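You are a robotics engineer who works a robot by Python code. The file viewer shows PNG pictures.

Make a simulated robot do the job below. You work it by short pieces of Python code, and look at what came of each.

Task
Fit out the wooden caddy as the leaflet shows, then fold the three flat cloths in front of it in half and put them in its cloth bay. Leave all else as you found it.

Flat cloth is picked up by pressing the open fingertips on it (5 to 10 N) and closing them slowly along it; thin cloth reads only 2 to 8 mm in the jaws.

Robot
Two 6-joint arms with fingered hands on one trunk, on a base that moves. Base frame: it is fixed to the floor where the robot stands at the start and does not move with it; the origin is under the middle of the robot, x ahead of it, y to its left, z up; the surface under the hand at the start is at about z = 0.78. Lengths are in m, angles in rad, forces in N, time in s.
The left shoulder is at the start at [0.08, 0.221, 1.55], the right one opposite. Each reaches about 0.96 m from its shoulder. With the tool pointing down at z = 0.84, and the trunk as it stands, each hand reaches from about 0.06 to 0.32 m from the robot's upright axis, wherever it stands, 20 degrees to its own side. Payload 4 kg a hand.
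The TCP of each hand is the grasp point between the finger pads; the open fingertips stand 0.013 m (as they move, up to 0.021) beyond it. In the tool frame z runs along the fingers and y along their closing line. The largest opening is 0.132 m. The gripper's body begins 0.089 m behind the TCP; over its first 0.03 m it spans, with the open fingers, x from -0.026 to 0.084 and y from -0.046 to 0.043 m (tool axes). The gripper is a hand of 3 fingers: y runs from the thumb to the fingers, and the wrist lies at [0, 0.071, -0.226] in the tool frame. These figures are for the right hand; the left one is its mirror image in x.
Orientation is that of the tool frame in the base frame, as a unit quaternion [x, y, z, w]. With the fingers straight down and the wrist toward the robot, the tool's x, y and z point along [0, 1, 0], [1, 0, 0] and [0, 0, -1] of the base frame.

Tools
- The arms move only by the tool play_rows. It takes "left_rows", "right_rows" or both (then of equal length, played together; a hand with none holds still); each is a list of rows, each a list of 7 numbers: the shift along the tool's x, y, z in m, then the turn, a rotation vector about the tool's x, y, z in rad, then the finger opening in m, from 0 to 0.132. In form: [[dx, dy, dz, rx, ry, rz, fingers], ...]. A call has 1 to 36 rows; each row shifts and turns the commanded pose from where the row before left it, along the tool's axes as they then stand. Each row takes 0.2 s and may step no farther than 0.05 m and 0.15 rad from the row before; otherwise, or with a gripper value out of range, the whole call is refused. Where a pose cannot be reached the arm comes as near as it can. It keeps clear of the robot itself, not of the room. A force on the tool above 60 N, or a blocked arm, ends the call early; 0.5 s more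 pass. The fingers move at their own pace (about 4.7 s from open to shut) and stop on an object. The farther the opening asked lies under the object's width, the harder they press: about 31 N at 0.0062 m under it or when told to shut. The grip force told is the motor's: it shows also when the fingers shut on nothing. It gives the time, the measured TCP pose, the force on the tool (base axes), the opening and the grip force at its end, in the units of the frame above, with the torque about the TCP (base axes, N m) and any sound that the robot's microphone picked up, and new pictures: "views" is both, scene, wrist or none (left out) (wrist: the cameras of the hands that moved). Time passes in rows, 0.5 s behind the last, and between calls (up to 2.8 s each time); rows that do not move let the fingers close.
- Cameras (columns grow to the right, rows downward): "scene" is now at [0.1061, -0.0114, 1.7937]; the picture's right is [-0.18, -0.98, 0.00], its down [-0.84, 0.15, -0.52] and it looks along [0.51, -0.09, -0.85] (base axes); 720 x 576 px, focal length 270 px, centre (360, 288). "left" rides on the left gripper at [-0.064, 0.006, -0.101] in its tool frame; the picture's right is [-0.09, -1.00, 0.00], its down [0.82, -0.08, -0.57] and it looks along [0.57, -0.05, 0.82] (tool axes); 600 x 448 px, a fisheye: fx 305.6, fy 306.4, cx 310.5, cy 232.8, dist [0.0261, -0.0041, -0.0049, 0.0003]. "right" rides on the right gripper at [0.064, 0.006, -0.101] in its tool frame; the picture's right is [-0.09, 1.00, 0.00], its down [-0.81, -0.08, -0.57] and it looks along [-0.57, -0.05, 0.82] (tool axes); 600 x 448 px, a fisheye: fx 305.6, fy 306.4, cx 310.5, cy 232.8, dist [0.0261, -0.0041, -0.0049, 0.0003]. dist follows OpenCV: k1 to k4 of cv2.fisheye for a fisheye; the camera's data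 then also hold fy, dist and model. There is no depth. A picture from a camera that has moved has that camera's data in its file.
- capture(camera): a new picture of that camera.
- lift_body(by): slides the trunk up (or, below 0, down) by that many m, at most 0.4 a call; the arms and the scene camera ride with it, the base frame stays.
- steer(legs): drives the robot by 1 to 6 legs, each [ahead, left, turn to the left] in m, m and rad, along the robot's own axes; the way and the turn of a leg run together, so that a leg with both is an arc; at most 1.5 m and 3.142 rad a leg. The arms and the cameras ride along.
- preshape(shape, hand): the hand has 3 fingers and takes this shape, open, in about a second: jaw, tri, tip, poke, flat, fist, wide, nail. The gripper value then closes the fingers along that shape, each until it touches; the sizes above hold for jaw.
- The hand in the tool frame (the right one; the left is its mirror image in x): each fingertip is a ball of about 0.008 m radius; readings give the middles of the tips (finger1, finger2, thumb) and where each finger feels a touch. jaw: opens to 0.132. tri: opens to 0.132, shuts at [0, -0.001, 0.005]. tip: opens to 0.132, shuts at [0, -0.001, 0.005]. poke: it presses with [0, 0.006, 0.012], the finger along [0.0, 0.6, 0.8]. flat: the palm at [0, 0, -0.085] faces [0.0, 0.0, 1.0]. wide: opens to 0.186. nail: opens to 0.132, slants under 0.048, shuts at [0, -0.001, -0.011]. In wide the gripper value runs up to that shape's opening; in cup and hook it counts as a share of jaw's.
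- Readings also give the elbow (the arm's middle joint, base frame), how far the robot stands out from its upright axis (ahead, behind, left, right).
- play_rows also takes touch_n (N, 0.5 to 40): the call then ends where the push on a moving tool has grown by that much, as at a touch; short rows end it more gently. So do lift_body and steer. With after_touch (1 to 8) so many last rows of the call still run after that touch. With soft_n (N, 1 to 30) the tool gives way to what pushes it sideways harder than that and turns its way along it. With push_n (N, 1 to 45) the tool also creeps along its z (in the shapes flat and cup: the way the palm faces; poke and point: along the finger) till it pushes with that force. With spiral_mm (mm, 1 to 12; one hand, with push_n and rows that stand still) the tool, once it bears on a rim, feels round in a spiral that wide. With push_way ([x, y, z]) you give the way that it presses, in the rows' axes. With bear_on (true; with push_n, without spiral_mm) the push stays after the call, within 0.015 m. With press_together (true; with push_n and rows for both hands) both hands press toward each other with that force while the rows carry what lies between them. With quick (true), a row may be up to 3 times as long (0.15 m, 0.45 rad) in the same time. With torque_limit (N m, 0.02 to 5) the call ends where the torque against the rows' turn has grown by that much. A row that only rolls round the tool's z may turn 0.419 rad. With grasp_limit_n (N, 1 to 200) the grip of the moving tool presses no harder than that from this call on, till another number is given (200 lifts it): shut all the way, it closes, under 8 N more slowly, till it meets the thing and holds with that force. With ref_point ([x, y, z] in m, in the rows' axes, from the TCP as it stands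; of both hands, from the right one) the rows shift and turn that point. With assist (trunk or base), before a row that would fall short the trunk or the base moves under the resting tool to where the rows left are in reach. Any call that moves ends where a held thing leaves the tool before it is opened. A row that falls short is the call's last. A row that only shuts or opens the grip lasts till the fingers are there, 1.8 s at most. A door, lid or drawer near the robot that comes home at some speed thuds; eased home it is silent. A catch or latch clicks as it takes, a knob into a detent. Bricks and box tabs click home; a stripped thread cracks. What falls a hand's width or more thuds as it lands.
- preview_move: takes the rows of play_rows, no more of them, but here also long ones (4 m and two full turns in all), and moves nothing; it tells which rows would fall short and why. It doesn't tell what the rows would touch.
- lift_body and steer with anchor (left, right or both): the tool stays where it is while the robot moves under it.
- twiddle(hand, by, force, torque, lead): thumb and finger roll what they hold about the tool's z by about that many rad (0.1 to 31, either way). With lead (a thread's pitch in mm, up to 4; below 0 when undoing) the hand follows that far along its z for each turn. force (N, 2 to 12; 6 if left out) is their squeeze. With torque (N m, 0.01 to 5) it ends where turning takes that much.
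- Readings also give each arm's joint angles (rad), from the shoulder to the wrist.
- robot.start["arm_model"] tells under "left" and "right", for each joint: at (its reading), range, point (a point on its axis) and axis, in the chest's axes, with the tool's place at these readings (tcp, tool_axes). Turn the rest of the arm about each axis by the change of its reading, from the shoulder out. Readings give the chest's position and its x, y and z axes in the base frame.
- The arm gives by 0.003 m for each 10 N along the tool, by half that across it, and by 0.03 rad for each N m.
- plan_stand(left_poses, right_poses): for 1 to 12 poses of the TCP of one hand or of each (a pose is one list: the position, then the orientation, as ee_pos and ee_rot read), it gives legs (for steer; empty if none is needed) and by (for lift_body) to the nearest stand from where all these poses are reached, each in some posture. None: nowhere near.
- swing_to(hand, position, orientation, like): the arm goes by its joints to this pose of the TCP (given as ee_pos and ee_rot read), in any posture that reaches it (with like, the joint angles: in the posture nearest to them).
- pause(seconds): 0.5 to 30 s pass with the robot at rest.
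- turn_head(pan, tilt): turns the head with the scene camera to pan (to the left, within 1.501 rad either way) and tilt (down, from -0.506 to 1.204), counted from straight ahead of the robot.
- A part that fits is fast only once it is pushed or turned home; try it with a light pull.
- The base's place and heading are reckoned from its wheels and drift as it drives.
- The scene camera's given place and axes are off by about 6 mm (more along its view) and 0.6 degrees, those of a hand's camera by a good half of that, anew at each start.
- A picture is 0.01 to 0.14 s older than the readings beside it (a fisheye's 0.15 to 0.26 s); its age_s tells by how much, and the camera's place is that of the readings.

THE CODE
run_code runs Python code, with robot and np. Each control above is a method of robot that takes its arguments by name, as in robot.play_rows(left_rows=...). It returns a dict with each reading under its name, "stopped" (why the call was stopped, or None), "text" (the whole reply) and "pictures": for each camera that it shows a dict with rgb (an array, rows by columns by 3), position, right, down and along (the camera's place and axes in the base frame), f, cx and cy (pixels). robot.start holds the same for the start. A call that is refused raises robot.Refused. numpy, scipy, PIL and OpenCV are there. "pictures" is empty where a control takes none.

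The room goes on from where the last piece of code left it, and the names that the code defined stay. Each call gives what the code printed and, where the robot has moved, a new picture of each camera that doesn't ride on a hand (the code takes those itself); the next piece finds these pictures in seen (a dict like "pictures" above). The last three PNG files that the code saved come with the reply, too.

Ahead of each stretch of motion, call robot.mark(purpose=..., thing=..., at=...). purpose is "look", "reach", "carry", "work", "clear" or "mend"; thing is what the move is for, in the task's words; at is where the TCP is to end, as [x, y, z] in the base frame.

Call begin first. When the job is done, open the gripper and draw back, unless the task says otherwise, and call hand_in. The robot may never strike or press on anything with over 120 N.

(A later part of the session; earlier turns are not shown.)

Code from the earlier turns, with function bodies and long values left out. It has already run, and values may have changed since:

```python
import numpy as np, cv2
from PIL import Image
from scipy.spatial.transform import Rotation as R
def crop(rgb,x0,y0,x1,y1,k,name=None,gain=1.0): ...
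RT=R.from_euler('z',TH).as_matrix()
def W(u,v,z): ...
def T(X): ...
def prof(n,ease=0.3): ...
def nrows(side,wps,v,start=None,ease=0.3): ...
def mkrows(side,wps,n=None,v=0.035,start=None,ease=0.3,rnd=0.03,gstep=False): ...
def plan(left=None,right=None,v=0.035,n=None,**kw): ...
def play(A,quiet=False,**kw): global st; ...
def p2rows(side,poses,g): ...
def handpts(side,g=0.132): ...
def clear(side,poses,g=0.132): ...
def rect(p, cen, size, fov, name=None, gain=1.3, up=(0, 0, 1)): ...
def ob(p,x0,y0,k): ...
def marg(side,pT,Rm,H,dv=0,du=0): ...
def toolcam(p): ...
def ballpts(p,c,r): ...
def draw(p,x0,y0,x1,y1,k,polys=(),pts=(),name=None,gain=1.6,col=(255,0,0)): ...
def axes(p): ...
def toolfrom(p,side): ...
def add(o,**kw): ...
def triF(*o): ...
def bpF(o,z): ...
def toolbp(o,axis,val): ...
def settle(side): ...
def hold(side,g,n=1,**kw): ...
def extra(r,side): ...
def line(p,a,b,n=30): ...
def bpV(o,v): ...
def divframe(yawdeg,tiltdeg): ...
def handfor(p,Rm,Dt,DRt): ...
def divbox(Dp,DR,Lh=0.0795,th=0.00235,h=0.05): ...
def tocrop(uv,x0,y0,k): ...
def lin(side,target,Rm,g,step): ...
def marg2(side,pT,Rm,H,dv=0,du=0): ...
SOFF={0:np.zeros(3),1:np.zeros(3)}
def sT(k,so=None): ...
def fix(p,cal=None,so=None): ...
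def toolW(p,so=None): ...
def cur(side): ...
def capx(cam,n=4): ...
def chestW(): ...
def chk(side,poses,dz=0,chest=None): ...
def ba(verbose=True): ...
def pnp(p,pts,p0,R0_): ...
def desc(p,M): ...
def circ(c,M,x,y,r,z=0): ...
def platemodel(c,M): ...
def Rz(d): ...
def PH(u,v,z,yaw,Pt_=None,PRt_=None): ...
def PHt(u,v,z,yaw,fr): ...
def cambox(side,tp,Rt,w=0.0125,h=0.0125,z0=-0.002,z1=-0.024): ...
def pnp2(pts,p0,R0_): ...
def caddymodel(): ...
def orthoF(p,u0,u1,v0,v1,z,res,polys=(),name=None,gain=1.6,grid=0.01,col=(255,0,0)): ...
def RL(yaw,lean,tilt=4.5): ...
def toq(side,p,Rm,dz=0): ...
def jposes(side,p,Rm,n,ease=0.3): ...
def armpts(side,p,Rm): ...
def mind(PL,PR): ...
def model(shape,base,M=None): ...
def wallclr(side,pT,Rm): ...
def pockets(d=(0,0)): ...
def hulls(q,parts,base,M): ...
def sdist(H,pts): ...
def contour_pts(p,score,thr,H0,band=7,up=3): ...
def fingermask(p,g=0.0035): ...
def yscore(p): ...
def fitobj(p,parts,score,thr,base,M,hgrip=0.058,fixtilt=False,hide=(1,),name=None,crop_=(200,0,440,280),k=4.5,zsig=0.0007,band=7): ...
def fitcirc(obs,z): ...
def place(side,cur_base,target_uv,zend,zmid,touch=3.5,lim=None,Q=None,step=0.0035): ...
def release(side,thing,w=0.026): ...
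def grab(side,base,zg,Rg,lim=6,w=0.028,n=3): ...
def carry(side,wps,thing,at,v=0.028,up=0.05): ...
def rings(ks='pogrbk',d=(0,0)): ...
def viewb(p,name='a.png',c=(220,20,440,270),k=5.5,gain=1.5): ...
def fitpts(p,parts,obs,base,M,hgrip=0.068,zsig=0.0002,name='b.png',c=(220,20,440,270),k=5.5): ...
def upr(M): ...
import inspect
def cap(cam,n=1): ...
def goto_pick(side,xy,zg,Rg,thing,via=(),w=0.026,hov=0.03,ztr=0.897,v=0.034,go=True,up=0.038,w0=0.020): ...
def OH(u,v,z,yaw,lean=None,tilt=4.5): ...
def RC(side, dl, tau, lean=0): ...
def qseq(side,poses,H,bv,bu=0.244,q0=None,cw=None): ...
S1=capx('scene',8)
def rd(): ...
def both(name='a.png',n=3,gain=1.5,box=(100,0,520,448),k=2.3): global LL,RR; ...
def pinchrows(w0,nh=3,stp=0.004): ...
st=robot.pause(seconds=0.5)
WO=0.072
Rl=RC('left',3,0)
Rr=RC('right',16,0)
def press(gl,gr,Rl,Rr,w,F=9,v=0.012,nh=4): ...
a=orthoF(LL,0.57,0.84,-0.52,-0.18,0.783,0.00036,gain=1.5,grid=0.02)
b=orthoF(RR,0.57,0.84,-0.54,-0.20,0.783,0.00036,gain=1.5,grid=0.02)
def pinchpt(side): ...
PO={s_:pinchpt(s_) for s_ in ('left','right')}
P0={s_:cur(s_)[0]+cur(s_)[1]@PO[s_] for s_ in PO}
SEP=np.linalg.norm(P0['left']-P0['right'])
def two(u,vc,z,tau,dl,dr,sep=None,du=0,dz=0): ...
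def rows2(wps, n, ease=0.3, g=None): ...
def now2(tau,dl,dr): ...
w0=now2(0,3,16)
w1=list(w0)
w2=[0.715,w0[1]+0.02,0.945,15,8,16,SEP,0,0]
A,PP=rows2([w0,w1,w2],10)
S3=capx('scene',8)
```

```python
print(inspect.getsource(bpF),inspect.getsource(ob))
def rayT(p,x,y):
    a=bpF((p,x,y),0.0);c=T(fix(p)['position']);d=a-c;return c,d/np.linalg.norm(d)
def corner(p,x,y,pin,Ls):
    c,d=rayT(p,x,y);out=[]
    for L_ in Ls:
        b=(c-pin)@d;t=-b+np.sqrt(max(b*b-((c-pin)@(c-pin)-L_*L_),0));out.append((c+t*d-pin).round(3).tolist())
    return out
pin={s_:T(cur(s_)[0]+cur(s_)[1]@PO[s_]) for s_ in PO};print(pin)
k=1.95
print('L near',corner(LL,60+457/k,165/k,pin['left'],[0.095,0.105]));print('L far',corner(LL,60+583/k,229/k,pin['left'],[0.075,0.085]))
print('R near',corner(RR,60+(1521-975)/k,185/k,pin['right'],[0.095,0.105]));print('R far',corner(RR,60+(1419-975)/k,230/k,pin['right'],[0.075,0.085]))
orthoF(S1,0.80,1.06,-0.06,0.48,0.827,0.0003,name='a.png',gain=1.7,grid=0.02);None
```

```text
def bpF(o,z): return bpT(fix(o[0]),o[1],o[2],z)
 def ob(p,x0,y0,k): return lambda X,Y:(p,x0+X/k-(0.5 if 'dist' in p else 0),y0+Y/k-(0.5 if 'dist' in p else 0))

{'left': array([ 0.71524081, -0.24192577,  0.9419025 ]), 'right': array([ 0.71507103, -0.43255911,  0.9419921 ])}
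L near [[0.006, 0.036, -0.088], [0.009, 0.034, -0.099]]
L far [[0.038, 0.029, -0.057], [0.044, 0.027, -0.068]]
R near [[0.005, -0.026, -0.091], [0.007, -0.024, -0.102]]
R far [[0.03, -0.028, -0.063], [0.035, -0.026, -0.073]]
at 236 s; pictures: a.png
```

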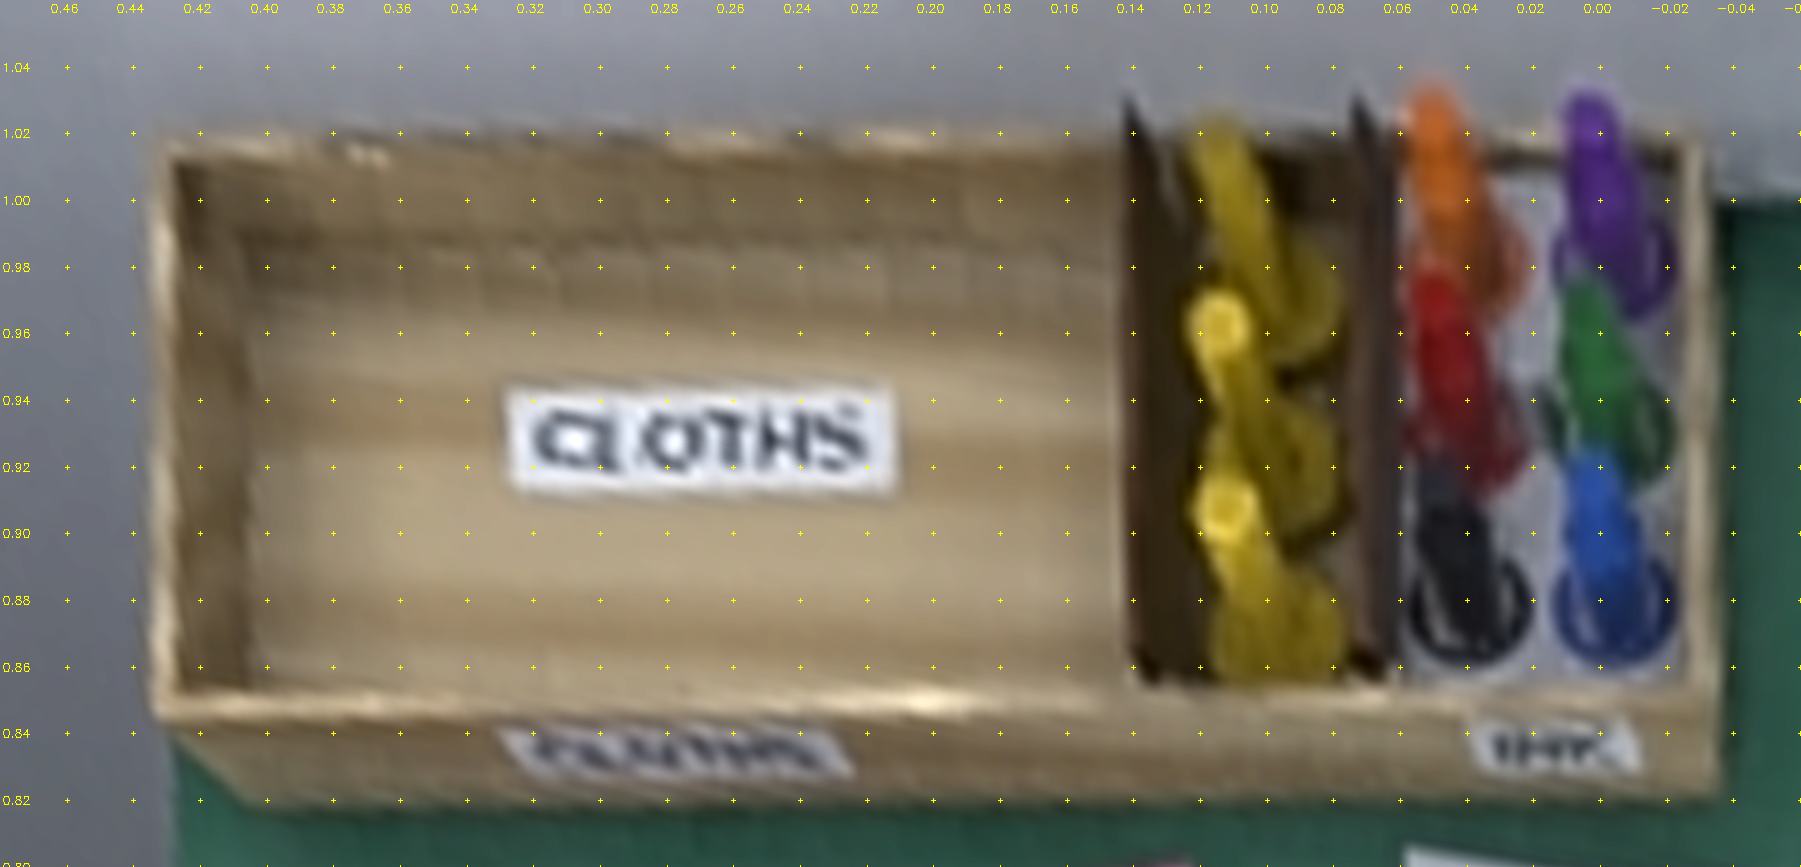

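```python
robot.mark(purpose='carry',thing='blue cloth',at=W(0.90,0.375,0.83).tolist())
st=robot.steer(legs=[[0.0,0.33,0]]);print(st['stopped'],st['robot x, y, heading'],T(np.r_[st['robot x, y, heading'][:2],0]))
SOFF[3]=SOFF[2].copy();STAND=3
rd();S4=capx('scene',8)
orthoF(S4,0.80,1.06,-0.06,0.48,0.827,0.0003,name='a.png',gain=1.7,grid=0.02)
both('b.png',gain=1.6,box=(60,0,560,448),k=1.95)
```

```text
None [0.2338, 0.1274, 0.098] [0.24409205 0.10635917 0.        ]
left [0.7174 0.0934 0.9438] F [0.1, -0.8, -1.6] w 0.0088 gf 30.9 touch None tips [[-0.0119, 0.01, 0.0039], [0.0122, 0.0088, 0.0028], [0.0003, -0.0035, -0.0011]]
right [ 0.7258 -0.1011  0.9445] F [-0.6, 0.4, 1.1] w 0.0088 gf 31.1 touch None tips [[0.0121, 0.0165, 0.0033], [-0.012, 0.0184, 0.0044], [0.0001, 0.008, -0.0037]]
stopped None 238.7
at 239 s; pictures: scene, a.png, b.png
```

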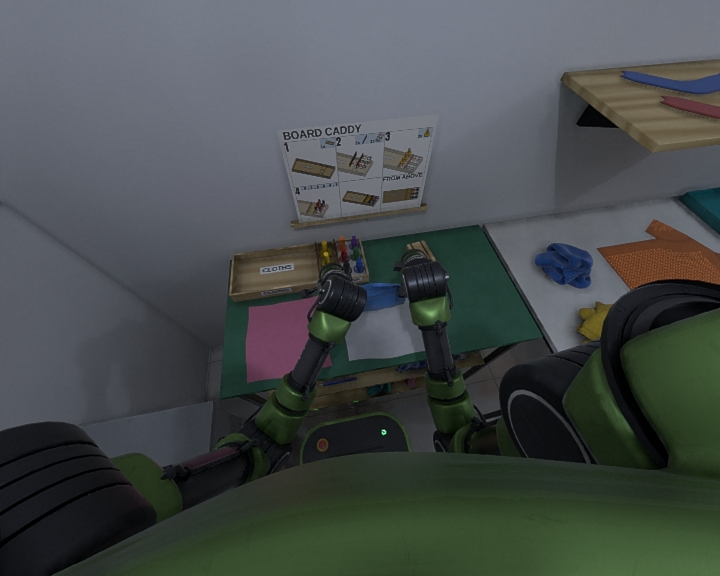

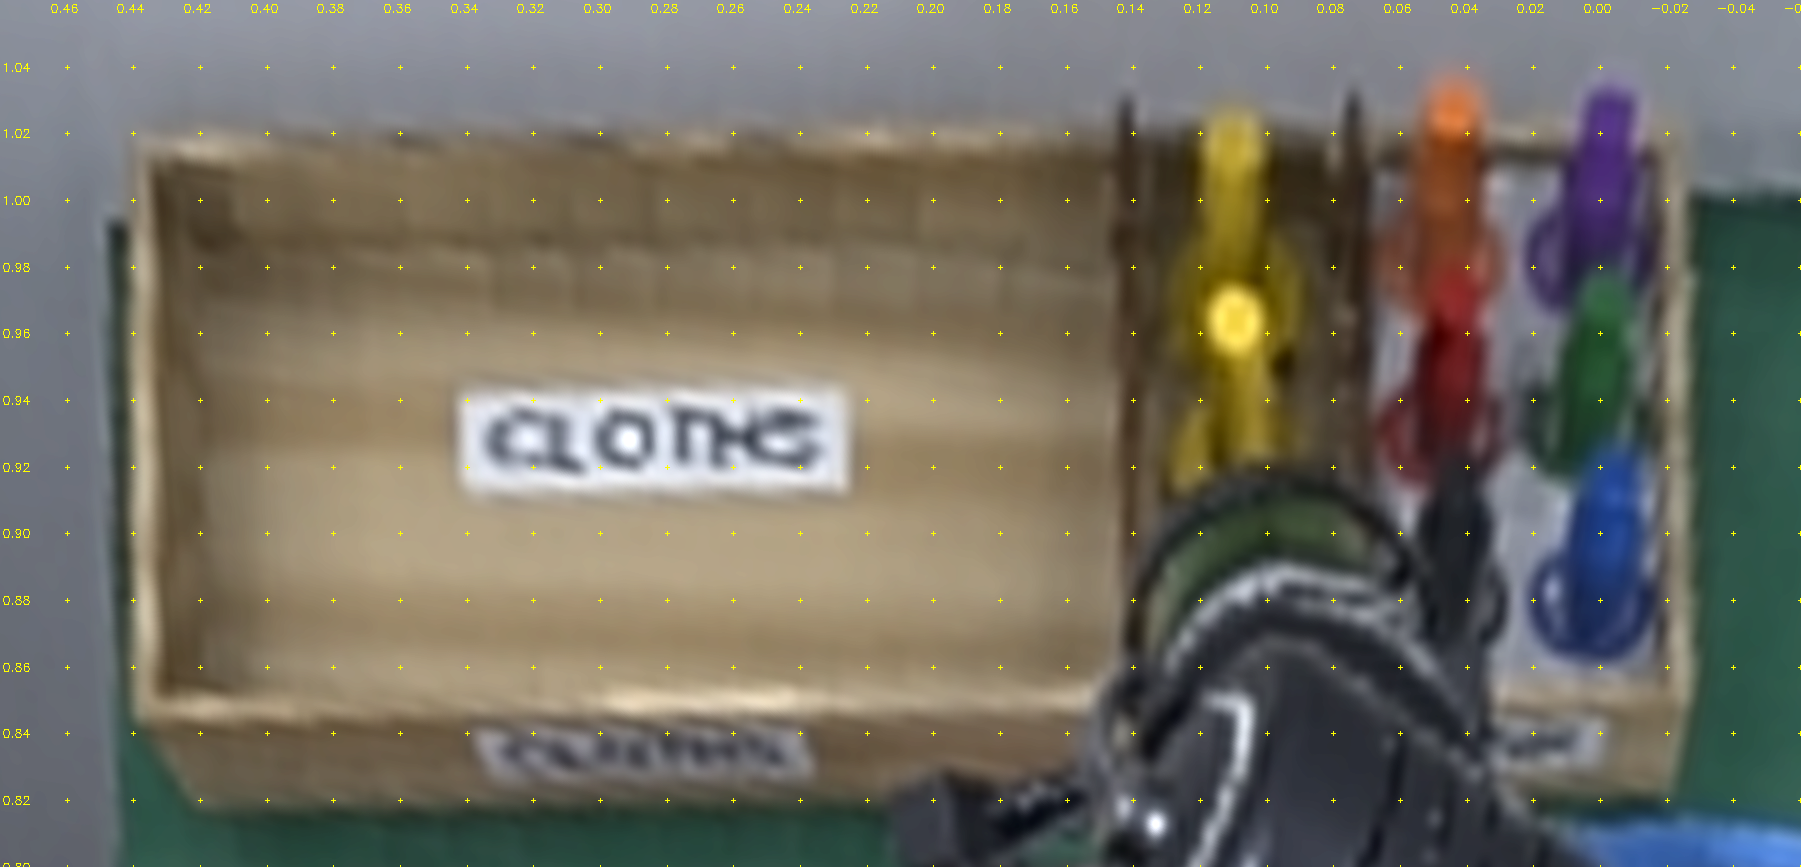

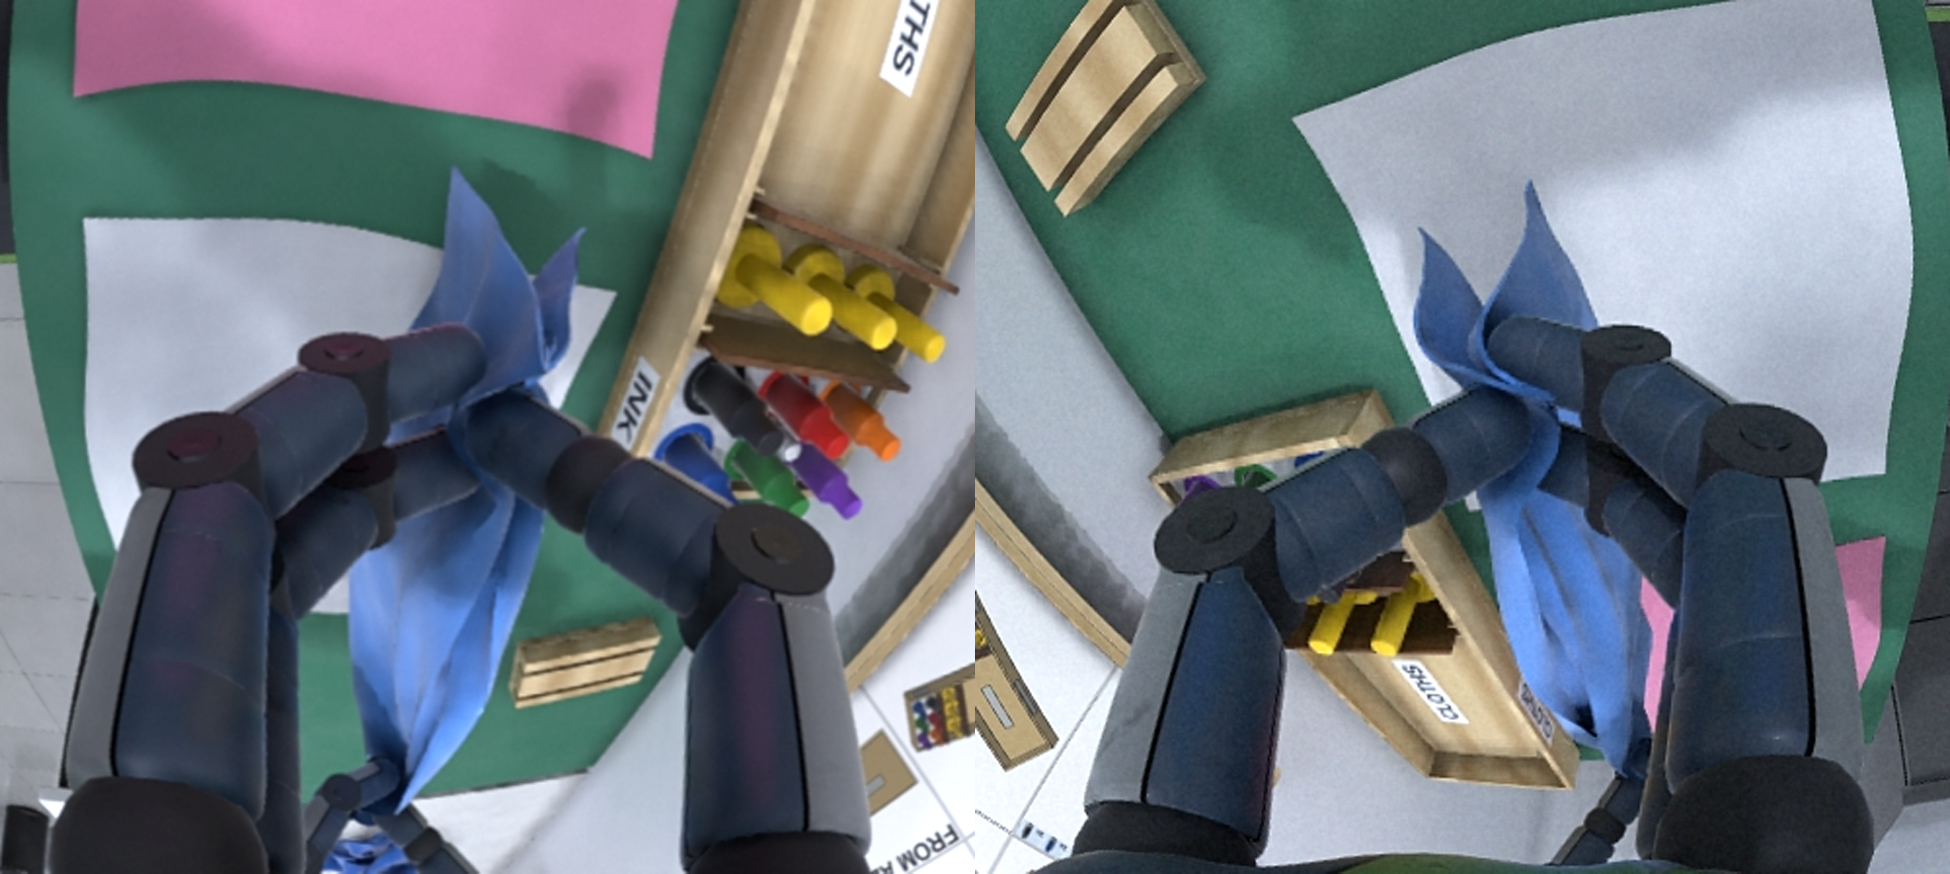

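```python
SOFF[3]=SOFF[2]+np.r_[(RT@[0.0,-0.0055,0])[:2],0]
def rect(u0,u1,v0,v1,z):return np.array([W(*p,z) for p in [(u0,v0),(u1,v0),(u1,v1),(u0,v1),(u0,v0)]])
RIM=[rect(0.855,1.014,-0.027,0.426,0.827),rect(0.848,1.021,-0.034,0.433,0.827),rect(0.855,1.014,0.137,0.140,0.827)]
orthoF(LL,0.80,1.06,-0.06,0.36,0.827,0.00025,polys=RIM,name='a.png',gain=1.5,grid=0.02)
BOXES={'front':(0.846,0.857,-0.034,0.434,0.78,0.827),'back':(1.012,1.022,-0.034,0.434,0.78,0.827),'left':(0.846,1.022,0.425,0.434,0.78,0.827),'div':(0.855,1.014,0.135,0.141,0.78,0.846),
 'pegs':(0.87,1.0,0.094,0.112,0.78,0.863),'bott':(0.87,1.002,-0.017,0.053,0.78,0.87),'floor':(0.846,1.022,-0.034,0.434,0.78,0.794),'table':(0.548,1.05,-0.54,0.46,0.7,0.7815),
 'wall':(1.04,1.2,-1,1,0.7,2),'ledge':(1.012,1.05,-0.29,0.205,0.924,0.942),'leaf':(1.02,1.05,-0.27,0.19,0.94,1.25)}
def spheres(side,w,dy=0):
    sx=1 if side=='right' else -1;yt=w/2+0.009
    pts=[((0.07*sx,0.007,-0.11),0.019),((0.04*sx,0.007,-0.11),0.02),((0,0.018,-0.115),0.028),((0,-0.018,-0.115),0.028),((0,0.071,-0.226),0.065),((0,0.035,-0.18),0.042),((0,0.01,-0.15),0.04)]
    yf=yt+dy;kf=0.046+0.6*(yf-0.018);ym=yt-dy;kt=0.051+0.6*(ym-0.018)
    for x in (0.012,-0.012):
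        pts+=[((x,y,z),r) for y,z,r in [(yf,0.005,0.008),(yf+0.008,-0.005,0.009),(yf+0.015,-0.016,0.0105),((yf+0.015+kf)/2,-0.032,0.0105),(kf,-0.047,0.012),(kf-0.005,-0.06,0.0115),(0.038,-0.073,0.0115),(0.033,-0.087,0.013)]]
    pts+=[((0,-y,z),r) for y,z,r in [(ym,0.005,0.008),(ym+0.007,-0.006,0.009),(ym+0.013,-0.018,0.0105),((ym+0.013+kt)/2,-0.032,0.011),(kt,-0.047,0.012),(0.043,-0.065,0.012),(0.035,-0.085,0.013)]]
    return np.array([p for p,r in pts]),np.array([r for p,r in pts])
def clr(side,poses,w,dy=0,skip=()):
    Pn,r=spheres(side,w,dy);out={}
    for i,(p,M) in enumerate(poses):
        X=(p+Pn@M.T)@RT
        for k,b in BOXES.items():
            if k in skip: continue
            lo=np.array(b[0::2]);hi=np.array(b[1::2]);d=(np.linalg.norm(np.maximum(0,np.maximum(lo-X,X-hi)),axis=1)-r).min()
            if k not in out or d<out[k][0]: out[k]=(round(float(d),4),i)
    return sorted(out.items(),key=lambda kv:kv[1][0])[:3]
VC=0.280
for u,z,tau in [(0.955,0.925,42),(0.965,0.885,45),(0.935,0.855,35),(0.90,0.825,20),(0.90,0.83,25),(0.905,0.825,15),(0.905,0.82,10),(0.895,0.835,25)]:
    t=two(u,VC,z,tau,20,12)
    print(u,z,tau,[clr(s_,[t[s_][:2]],0.0,PO[s_][1])[0] for s_ in t],[clr(s_,[t[s_][:2]],0.024)[0] for s_ in t],[clr(s_,[t[s_][:2]],0.034)[0] for s_ in t])
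```

```text
0.955 0.925 42 [('wall', (0.0682, 0)), ('ledge', (0.0384, 0))] [('wall', (0.0572, 0)), ('ledge', (0.021, 0))] [('wall', (0.0537, 0)), ('ledge', (0.0176, 0))]
0.965 0.885 45 [('left', (0.0545, 0)), ('ledge', (0.0328, 0))] [('wall', (0.0479, 0)), ('ledge', (0.0152, 0))] [('wall', (0.0446, 0)), ('ledge', (0.011, 0))]
0.935 0.855 35 [('front', (0.0351, 0)), ('div', (0.0266, 0))] [('front', (0.0311, 0)), ('div', (0.0266, 0))] [('front', (0.0275, 0)), ('div', (0.0276, 0))]
0.9 0.825 20 [('front', (0.0025, 0)), ('front', (0.0034, 0))] [('front', (-0.0052, 0)), ('front', (0.0032, 0))] [('front', (-0.0097, 0)), ('front', (-0.0016, 0))]
0.9 0.83 25 [('front', (0.0031, 0)), ('front', (0.0038, 0))] [('front', (-0.0044, 0)), ('front', (0.0036, 0))] [('front', (-0.0084, 0)), ('front', (-0.0012, 0))]
0.905 0.825 15 [('front', (0.0088, 0)), ('front', (0.0094, 0))] [('front', (0.0013, 0)), ('front', (0.0092, 0))] [('front', (-0.0032, 0)), ('front', (0.0044, 0))]
0.905 0.82 10 [('front', (0.0089, 0)), ('front', (0.0096, 0))] [('front', (0.0013, 0)), ('front', (0.0094, 0))] [('front', (-0.0033, 0)), ('front', (0.0046, 0))]
0.895 0.835 25 [('front', (0.0034, 0)), ('front', (0.0029, 0))] [('front', (-0.0015, 0)), ('front', (0.0027, 0))] [('front', (-0.0035, 0)), ('front', (-0.0014, 0))]
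at 239 s; pictures: a.png
```

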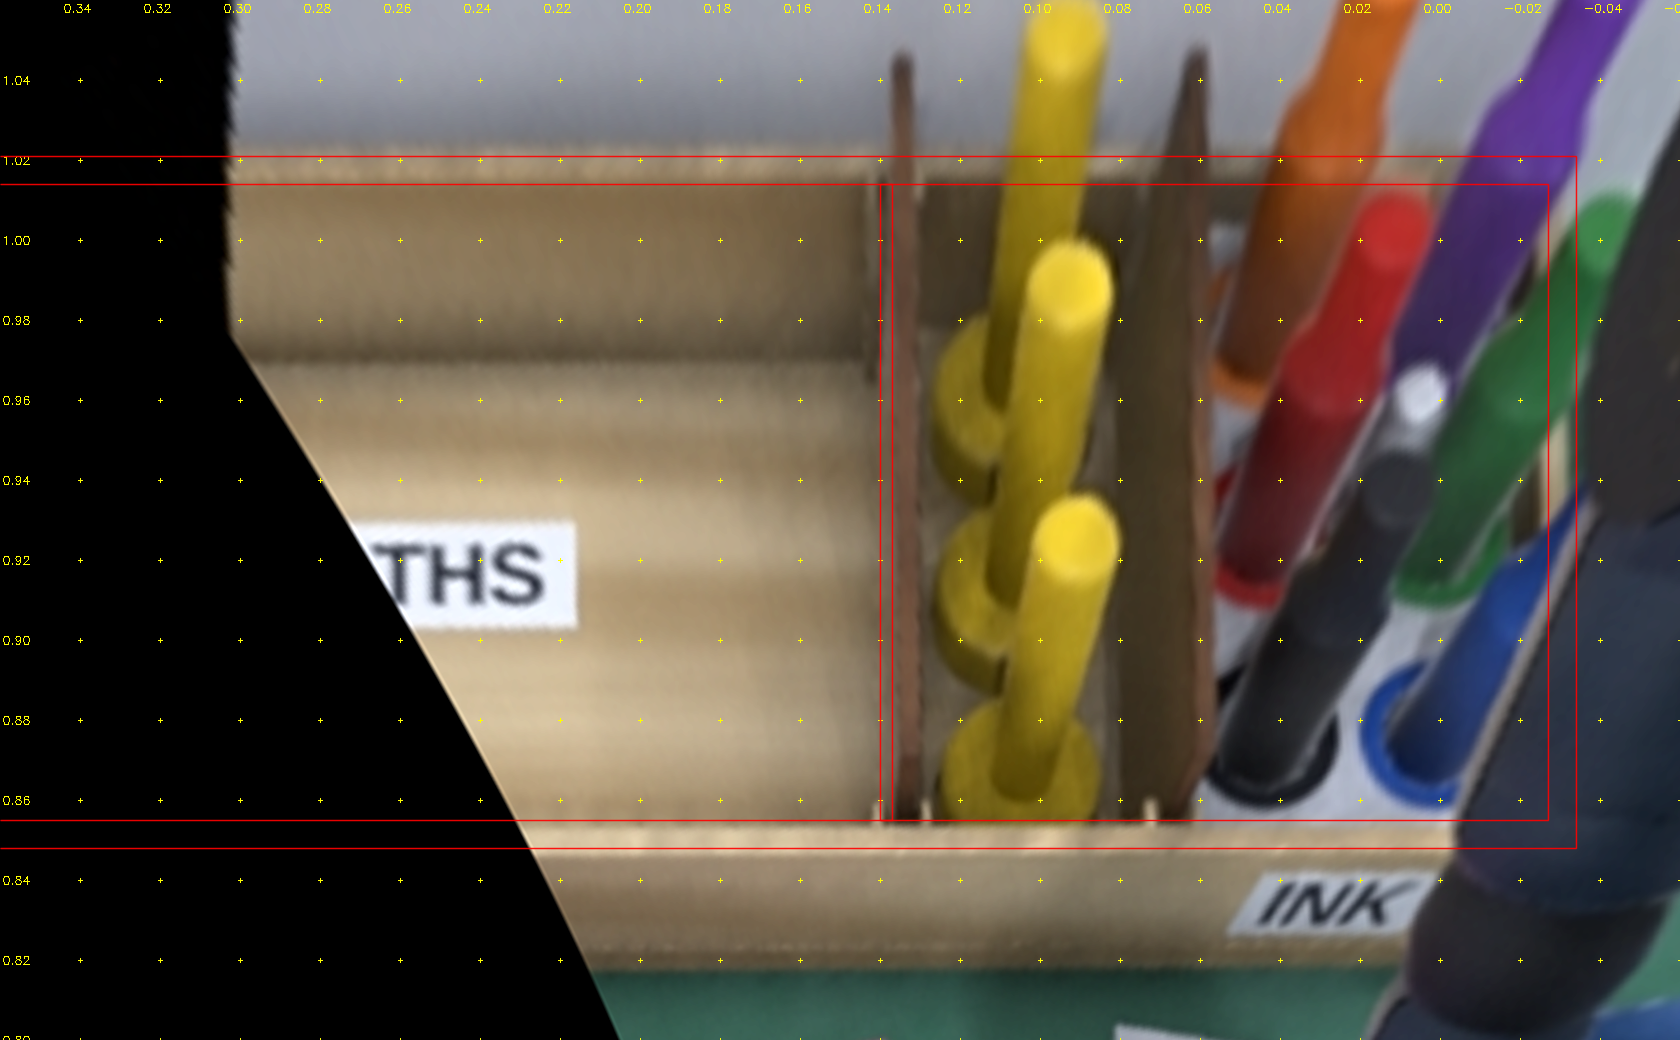

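```python
VC=0.279
w0=now2(15,8,16);print(np.round(w0,4))
A,PP=rows2([w0,[0.765,0.20,0.947,26,20,14,SEP,0,0],[0.86,VC,0.945,36,24,12,SEP,0,0],[0.955,VC,0.922,42,22,10,SEP,0,0]],17)
print([clr(s_,PP[s_],0.0,PO[s_][1]) for s_ in PP],mind(PP['left'],PP['right']).min())
pv=robot.preview_move(**A)['text'];print(pv)
if pv.startswith('every row'):
    robot.mark(purpose='carry',thing='blue cloth',at=PP['left'][-1][0].tolist())
    play(A,quiet=True);rd();both(gain=1.6,box=(60,0,560,448),k=1.95)
    S5=capx('scene',6);crop(S5['rgb'],210,200,390,320,8,'c.png',1.8)
```

```text
[ 0.7143 -0.0083  0.9422 15.      8.     16.      0.1904 -0.0004 -0.0008]
left start err 0.0 margin 0.3 at 6 dq 0.1 step 0.033 0.05 end q [ 0.05  0.17  0.    1.7  -0.41 -0.5  -2.49] wall 0.0615
right start err 0.0001 margin 0.22 at 0 dq 0.11 step 0.033 0.047 end q [-0.61  0.44  0.    1.31 -1.19 -0.79 -1.85] wall 0.0251
[[('wall', (0.0683, 16)), ('left', (0.0861, 16)), ('front', (0.0938, 13))], [('ledge', (0.0383, 16)), ('leaf', (0.0469, 16)), ('div', (0.0642, 16))]] 0.15
every row is in reach
left fingertips at the last pose, as now bent (base frame): [[0.911, 0.469, 0.912], [0.92, 0.447, 0.92], [0.921, 0.463, 0.927]]
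right fingertips at the last pose, as now bent (base frame): [[0.932, 0.261, 0.914], [0.932, 0.285, 0.915], [0.933, 0.271, 0.926]]
left [0.9566 0.3751 0.925 ] F [-1.5, -0.7, -3.5] w 0.0088 gf 31.1 touch None tips [[-0.0119, 0.01, 0.0039], [0.0122, 0.0088, 0.0028], [0.0002, -0.002, -0.0012]]
right [0.9635 0.183  0.9284] F [-1.3, 0.2, 2.0] w 0.0086 gf 31.1 touch None tips [[0.0125, 0.0156, 0.0049], [-0.012, 0.0184, 0.0044], [0.0001, 0.008, -0.0037]]
stopped None 243.5
at 244 s; pictures: scene, a.png, c.png
```

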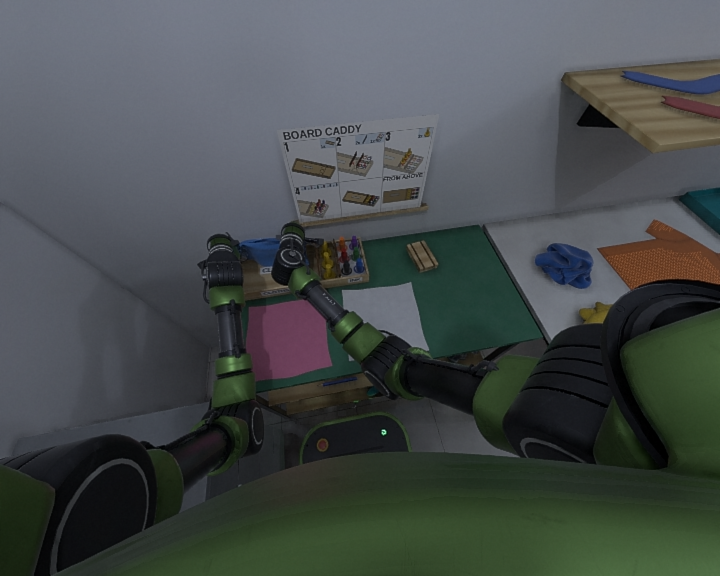

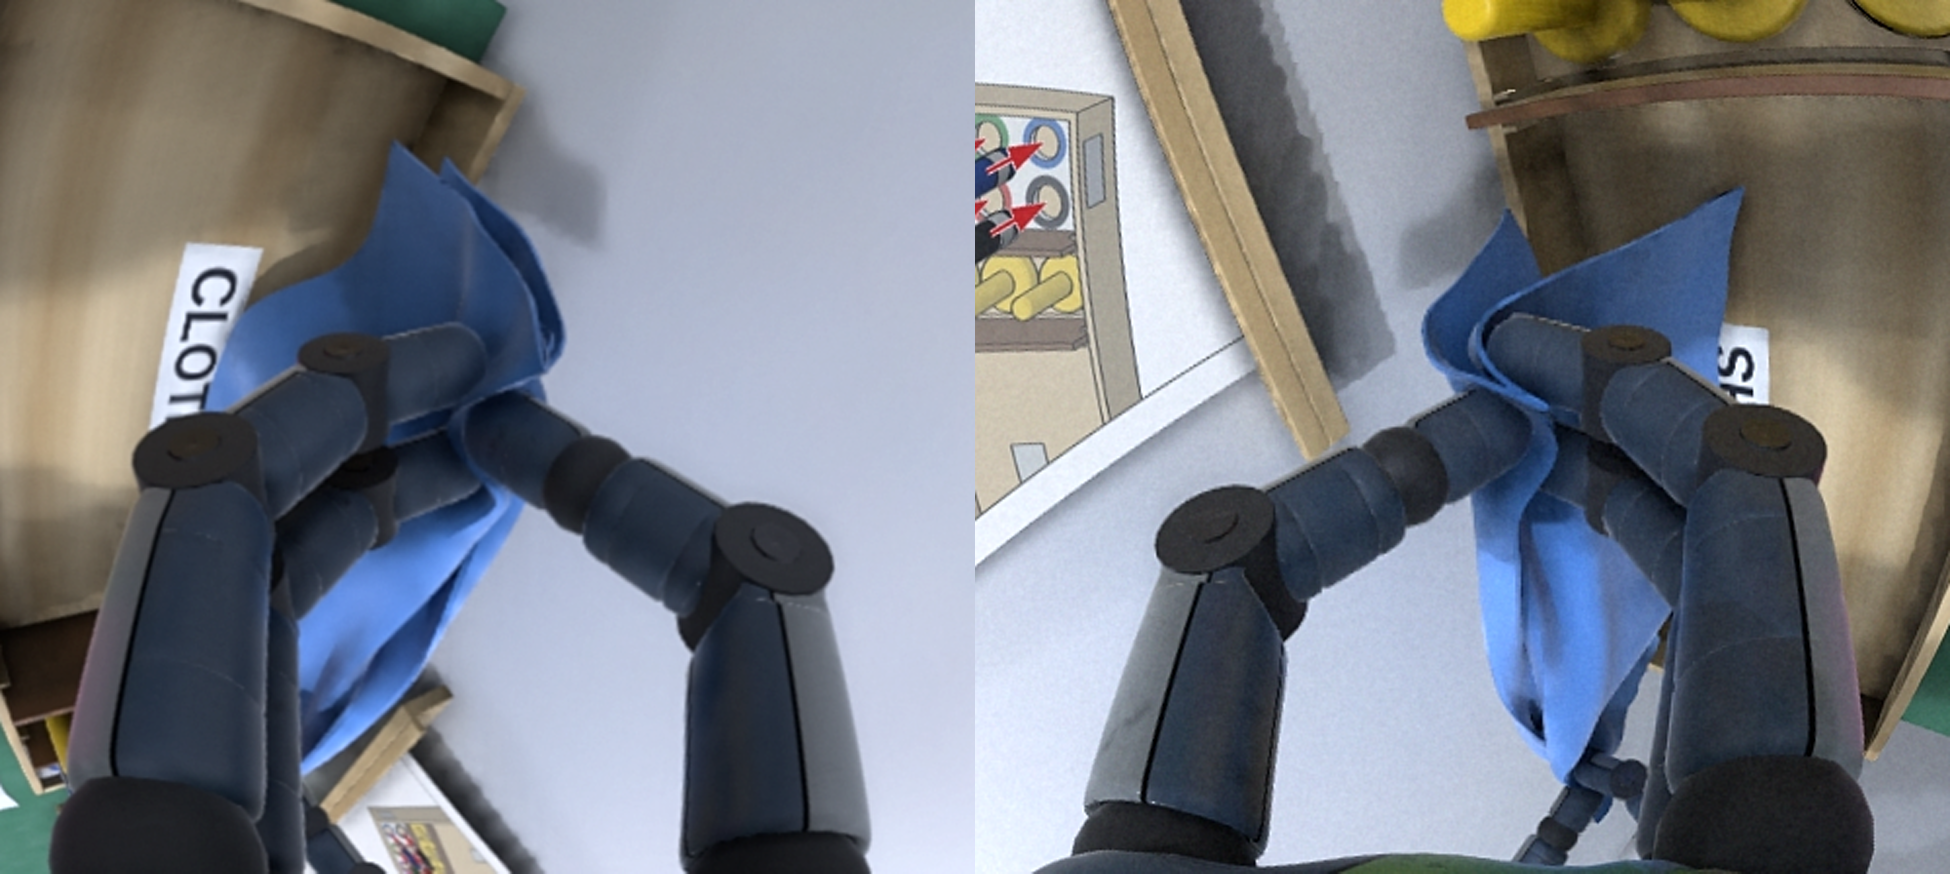

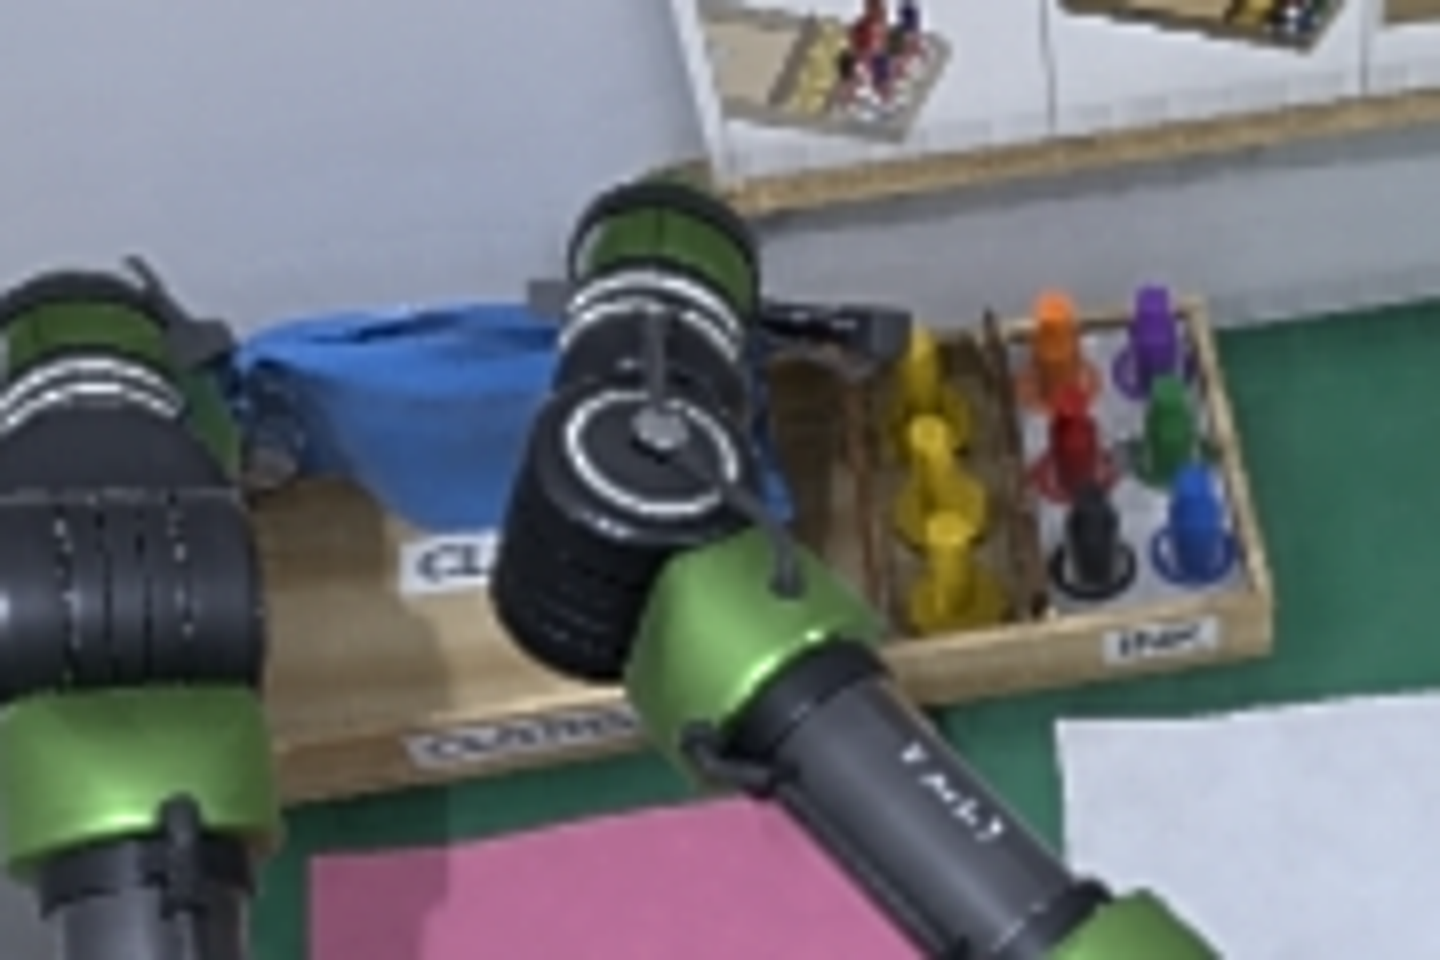

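```python
pin={s_:T(cur(s_)[0]+cur(s_)[1]@PO[s_]) for s_ in PO};print(pin)
k=1.95
print('L near',corner(LL,60+394/k,140/k,pin['left'],[0.095,0.105]));print('L far',corner(LL,60+445/k,158/k,pin['left'],[0.075,0.085]))
print('R near',corner(RR,60+(1743-975)/k,186/k,pin['right'],[0.095,0.105]));print('R far',corner(RR,60+(1508-975)/k,209/k,pin['right'],[0.075,0.085]))
# lower edge middle from scene
for z in (0.81,0.82,0.83): print(bpF((S5,210+470/8,200+530/8),z))
```

```text
{'left': array([0.95485241, 0.37341159, 0.9217778 ]), 'right': array([0.95411632, 0.18479893, 0.92139446])}
L near [[0.019, 0.031, -0.088], [0.026, 0.029, -0.097]]
L far [[0.019, 0.035, -0.064], [0.028, 0.033, -0.073]]
R near [[-0.019, -0.023, -0.09], [-0.015, -0.02, -0.102]]
R far [[0.039, -0.026, -0.058], [0.047, -0.023, -0.067]]
[0.9569 0.3123 0.81  ]
[0.9492 0.3094 0.82  ]
[0.9414 0.3066 0.83  ]
at 244 s; pictures: none, as the robot has not moved
```

```python
VC=0.2785
w0=now2(42,22,10)
A,PP=rows2([w0,[0.986,VC,0.908,52,20,16,SEP,0,0],[0.972,VC,0.888,50,20,16,SEP,0,0],[0.94,VC,0.862,38,20,14,SEP,0,0],[0.907,VC,0.827,20,20,12,SEP,0,0]],18,ease=0.2)
print([clr(s_,PP[s_],0.0,PO[s_][1]) for s_ in PP],mind(PP['left'],PP['right']).min())
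print(np.array([T(p+M@PO['right']) for p,M in PP['right']]).round(3).tolist())
pv=robot.preview_move(**A)['text'];print(pv)
```

```text
left start err 0.0 margin 0.29 at 17 dq 0.17 step 0.012 0.051 end q [ 0.05  0.19  0.    1.58 -0.26 -0.76 -2.71] wall 0.0363
right start err 0.0 margin 0.9 at 5 dq 0.15 step 0.012 0.059 end q [-0.6   0.48  0.    1.16 -0.84 -0.93 -2.03] wall 0.0019
[[('front', (0.0098, 17)), ('floor', (0.0171, 17)), ('table', (0.0296, 17))], [('front', (0.0101, 17)), ('floor', (0.0154, 17)), ('ledge', (0.0156, 4))]] 0.15
[[0.957, 0.185, 0.92], [0.962, 0.185, 0.918], [0.97, 0.184, 0.915], [0.979, 0.184, 0.911], [0.982, 0.184, 0.904], [0.976, 0.184, 0.893], [0.968, 0.184, 0.885], [0.96, 0.184, 0.878], [0.952, 0.184, 0.872], [0.945, 0.184, 0.866], [0.938, 0.184, 0.86], [0.932, 0.184, 0.854], [0.927, 0.184, 0.848], [0.921, 0.184, 0.842], [0.916, 0.184, 0.837], [0.912, 0.184, 0.832], [0.909, 0.184, 0.829], [0.907, 0.184, 0.827]]
every row is in reach
left fingertips at the last pose, as now bent (base frame): [[0.861, 0.464, 0.821], [0.871, 0.443, 0.825], [0.874, 0.458, 0.831]]
right fingertips at the last pose, as now bent (base frame): [[0.883, 0.256, 0.819], [0.883, 0.28, 0.821], [0.888, 0.266, 0.831]]
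at 244 s; pictures: scene
```

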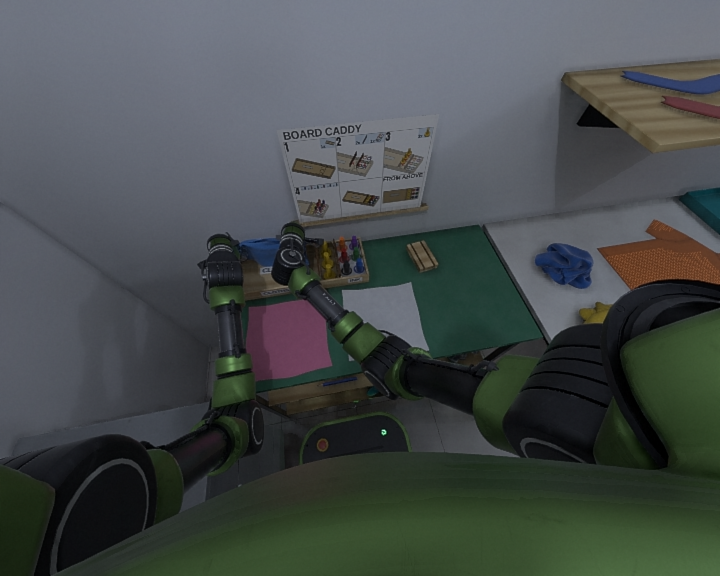

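```python
w0=now2(42,22,10)
A,PP=rows2([w0,[0.984,VC,0.907,52,20,16,SEP,0,0],[0.971,VC,0.888,50,20,16,SEP,0,0],[0.94,VC,0.862,38,20,14,SEP,0,0]],11,ease=0.2)
robot.mark(purpose='carry',thing='blue cloth',at=two(0.907,VC,0.827,20,20,12)['left'][0].tolist())
play(A,quiet=True);rd();both(gain=1.7,box=(60,0,560,448),k=1.95)
S5=capx('scene',6);crop(S5['rgb'],210,200,390,320,8,'c.png',1.8)
```

```text
left start err 0.0 margin 0.49 at 10 dq 0.18 step 0.013 0.05 end q [ 0.05  0.13  0.    1.61 -0.41 -0.43 -2.51] wall 0.0381
right start err 0.0 margin 0.91 at 4 dq 0.14 step 0.013 0.058 end q [-0.62  0.43  0.    1.19 -1.23 -0.83 -1.69] wall 0.003
left [0.9414 0.3746 0.8653] F [-0.3, -0.9, -2.4] w 0.0088 gf 31.0 touch None tips [[-0.0119, 0.01, 0.0039], [0.0122, 0.0088, 0.0028], [0.0002, -0.002, -0.0012]]
right [0.9498 0.1806 0.8682] F [-0.9, 0.4, 2.2] w 0.0084 gf 30.9 touch None tips [[0.0125, 0.0156, 0.0049], [-0.012, 0.0184, 0.0044], [0.0001, 0.008, -0.0037]]
stopped None 246.5
at 246 s; pictures: scene, a.png, c.png
```

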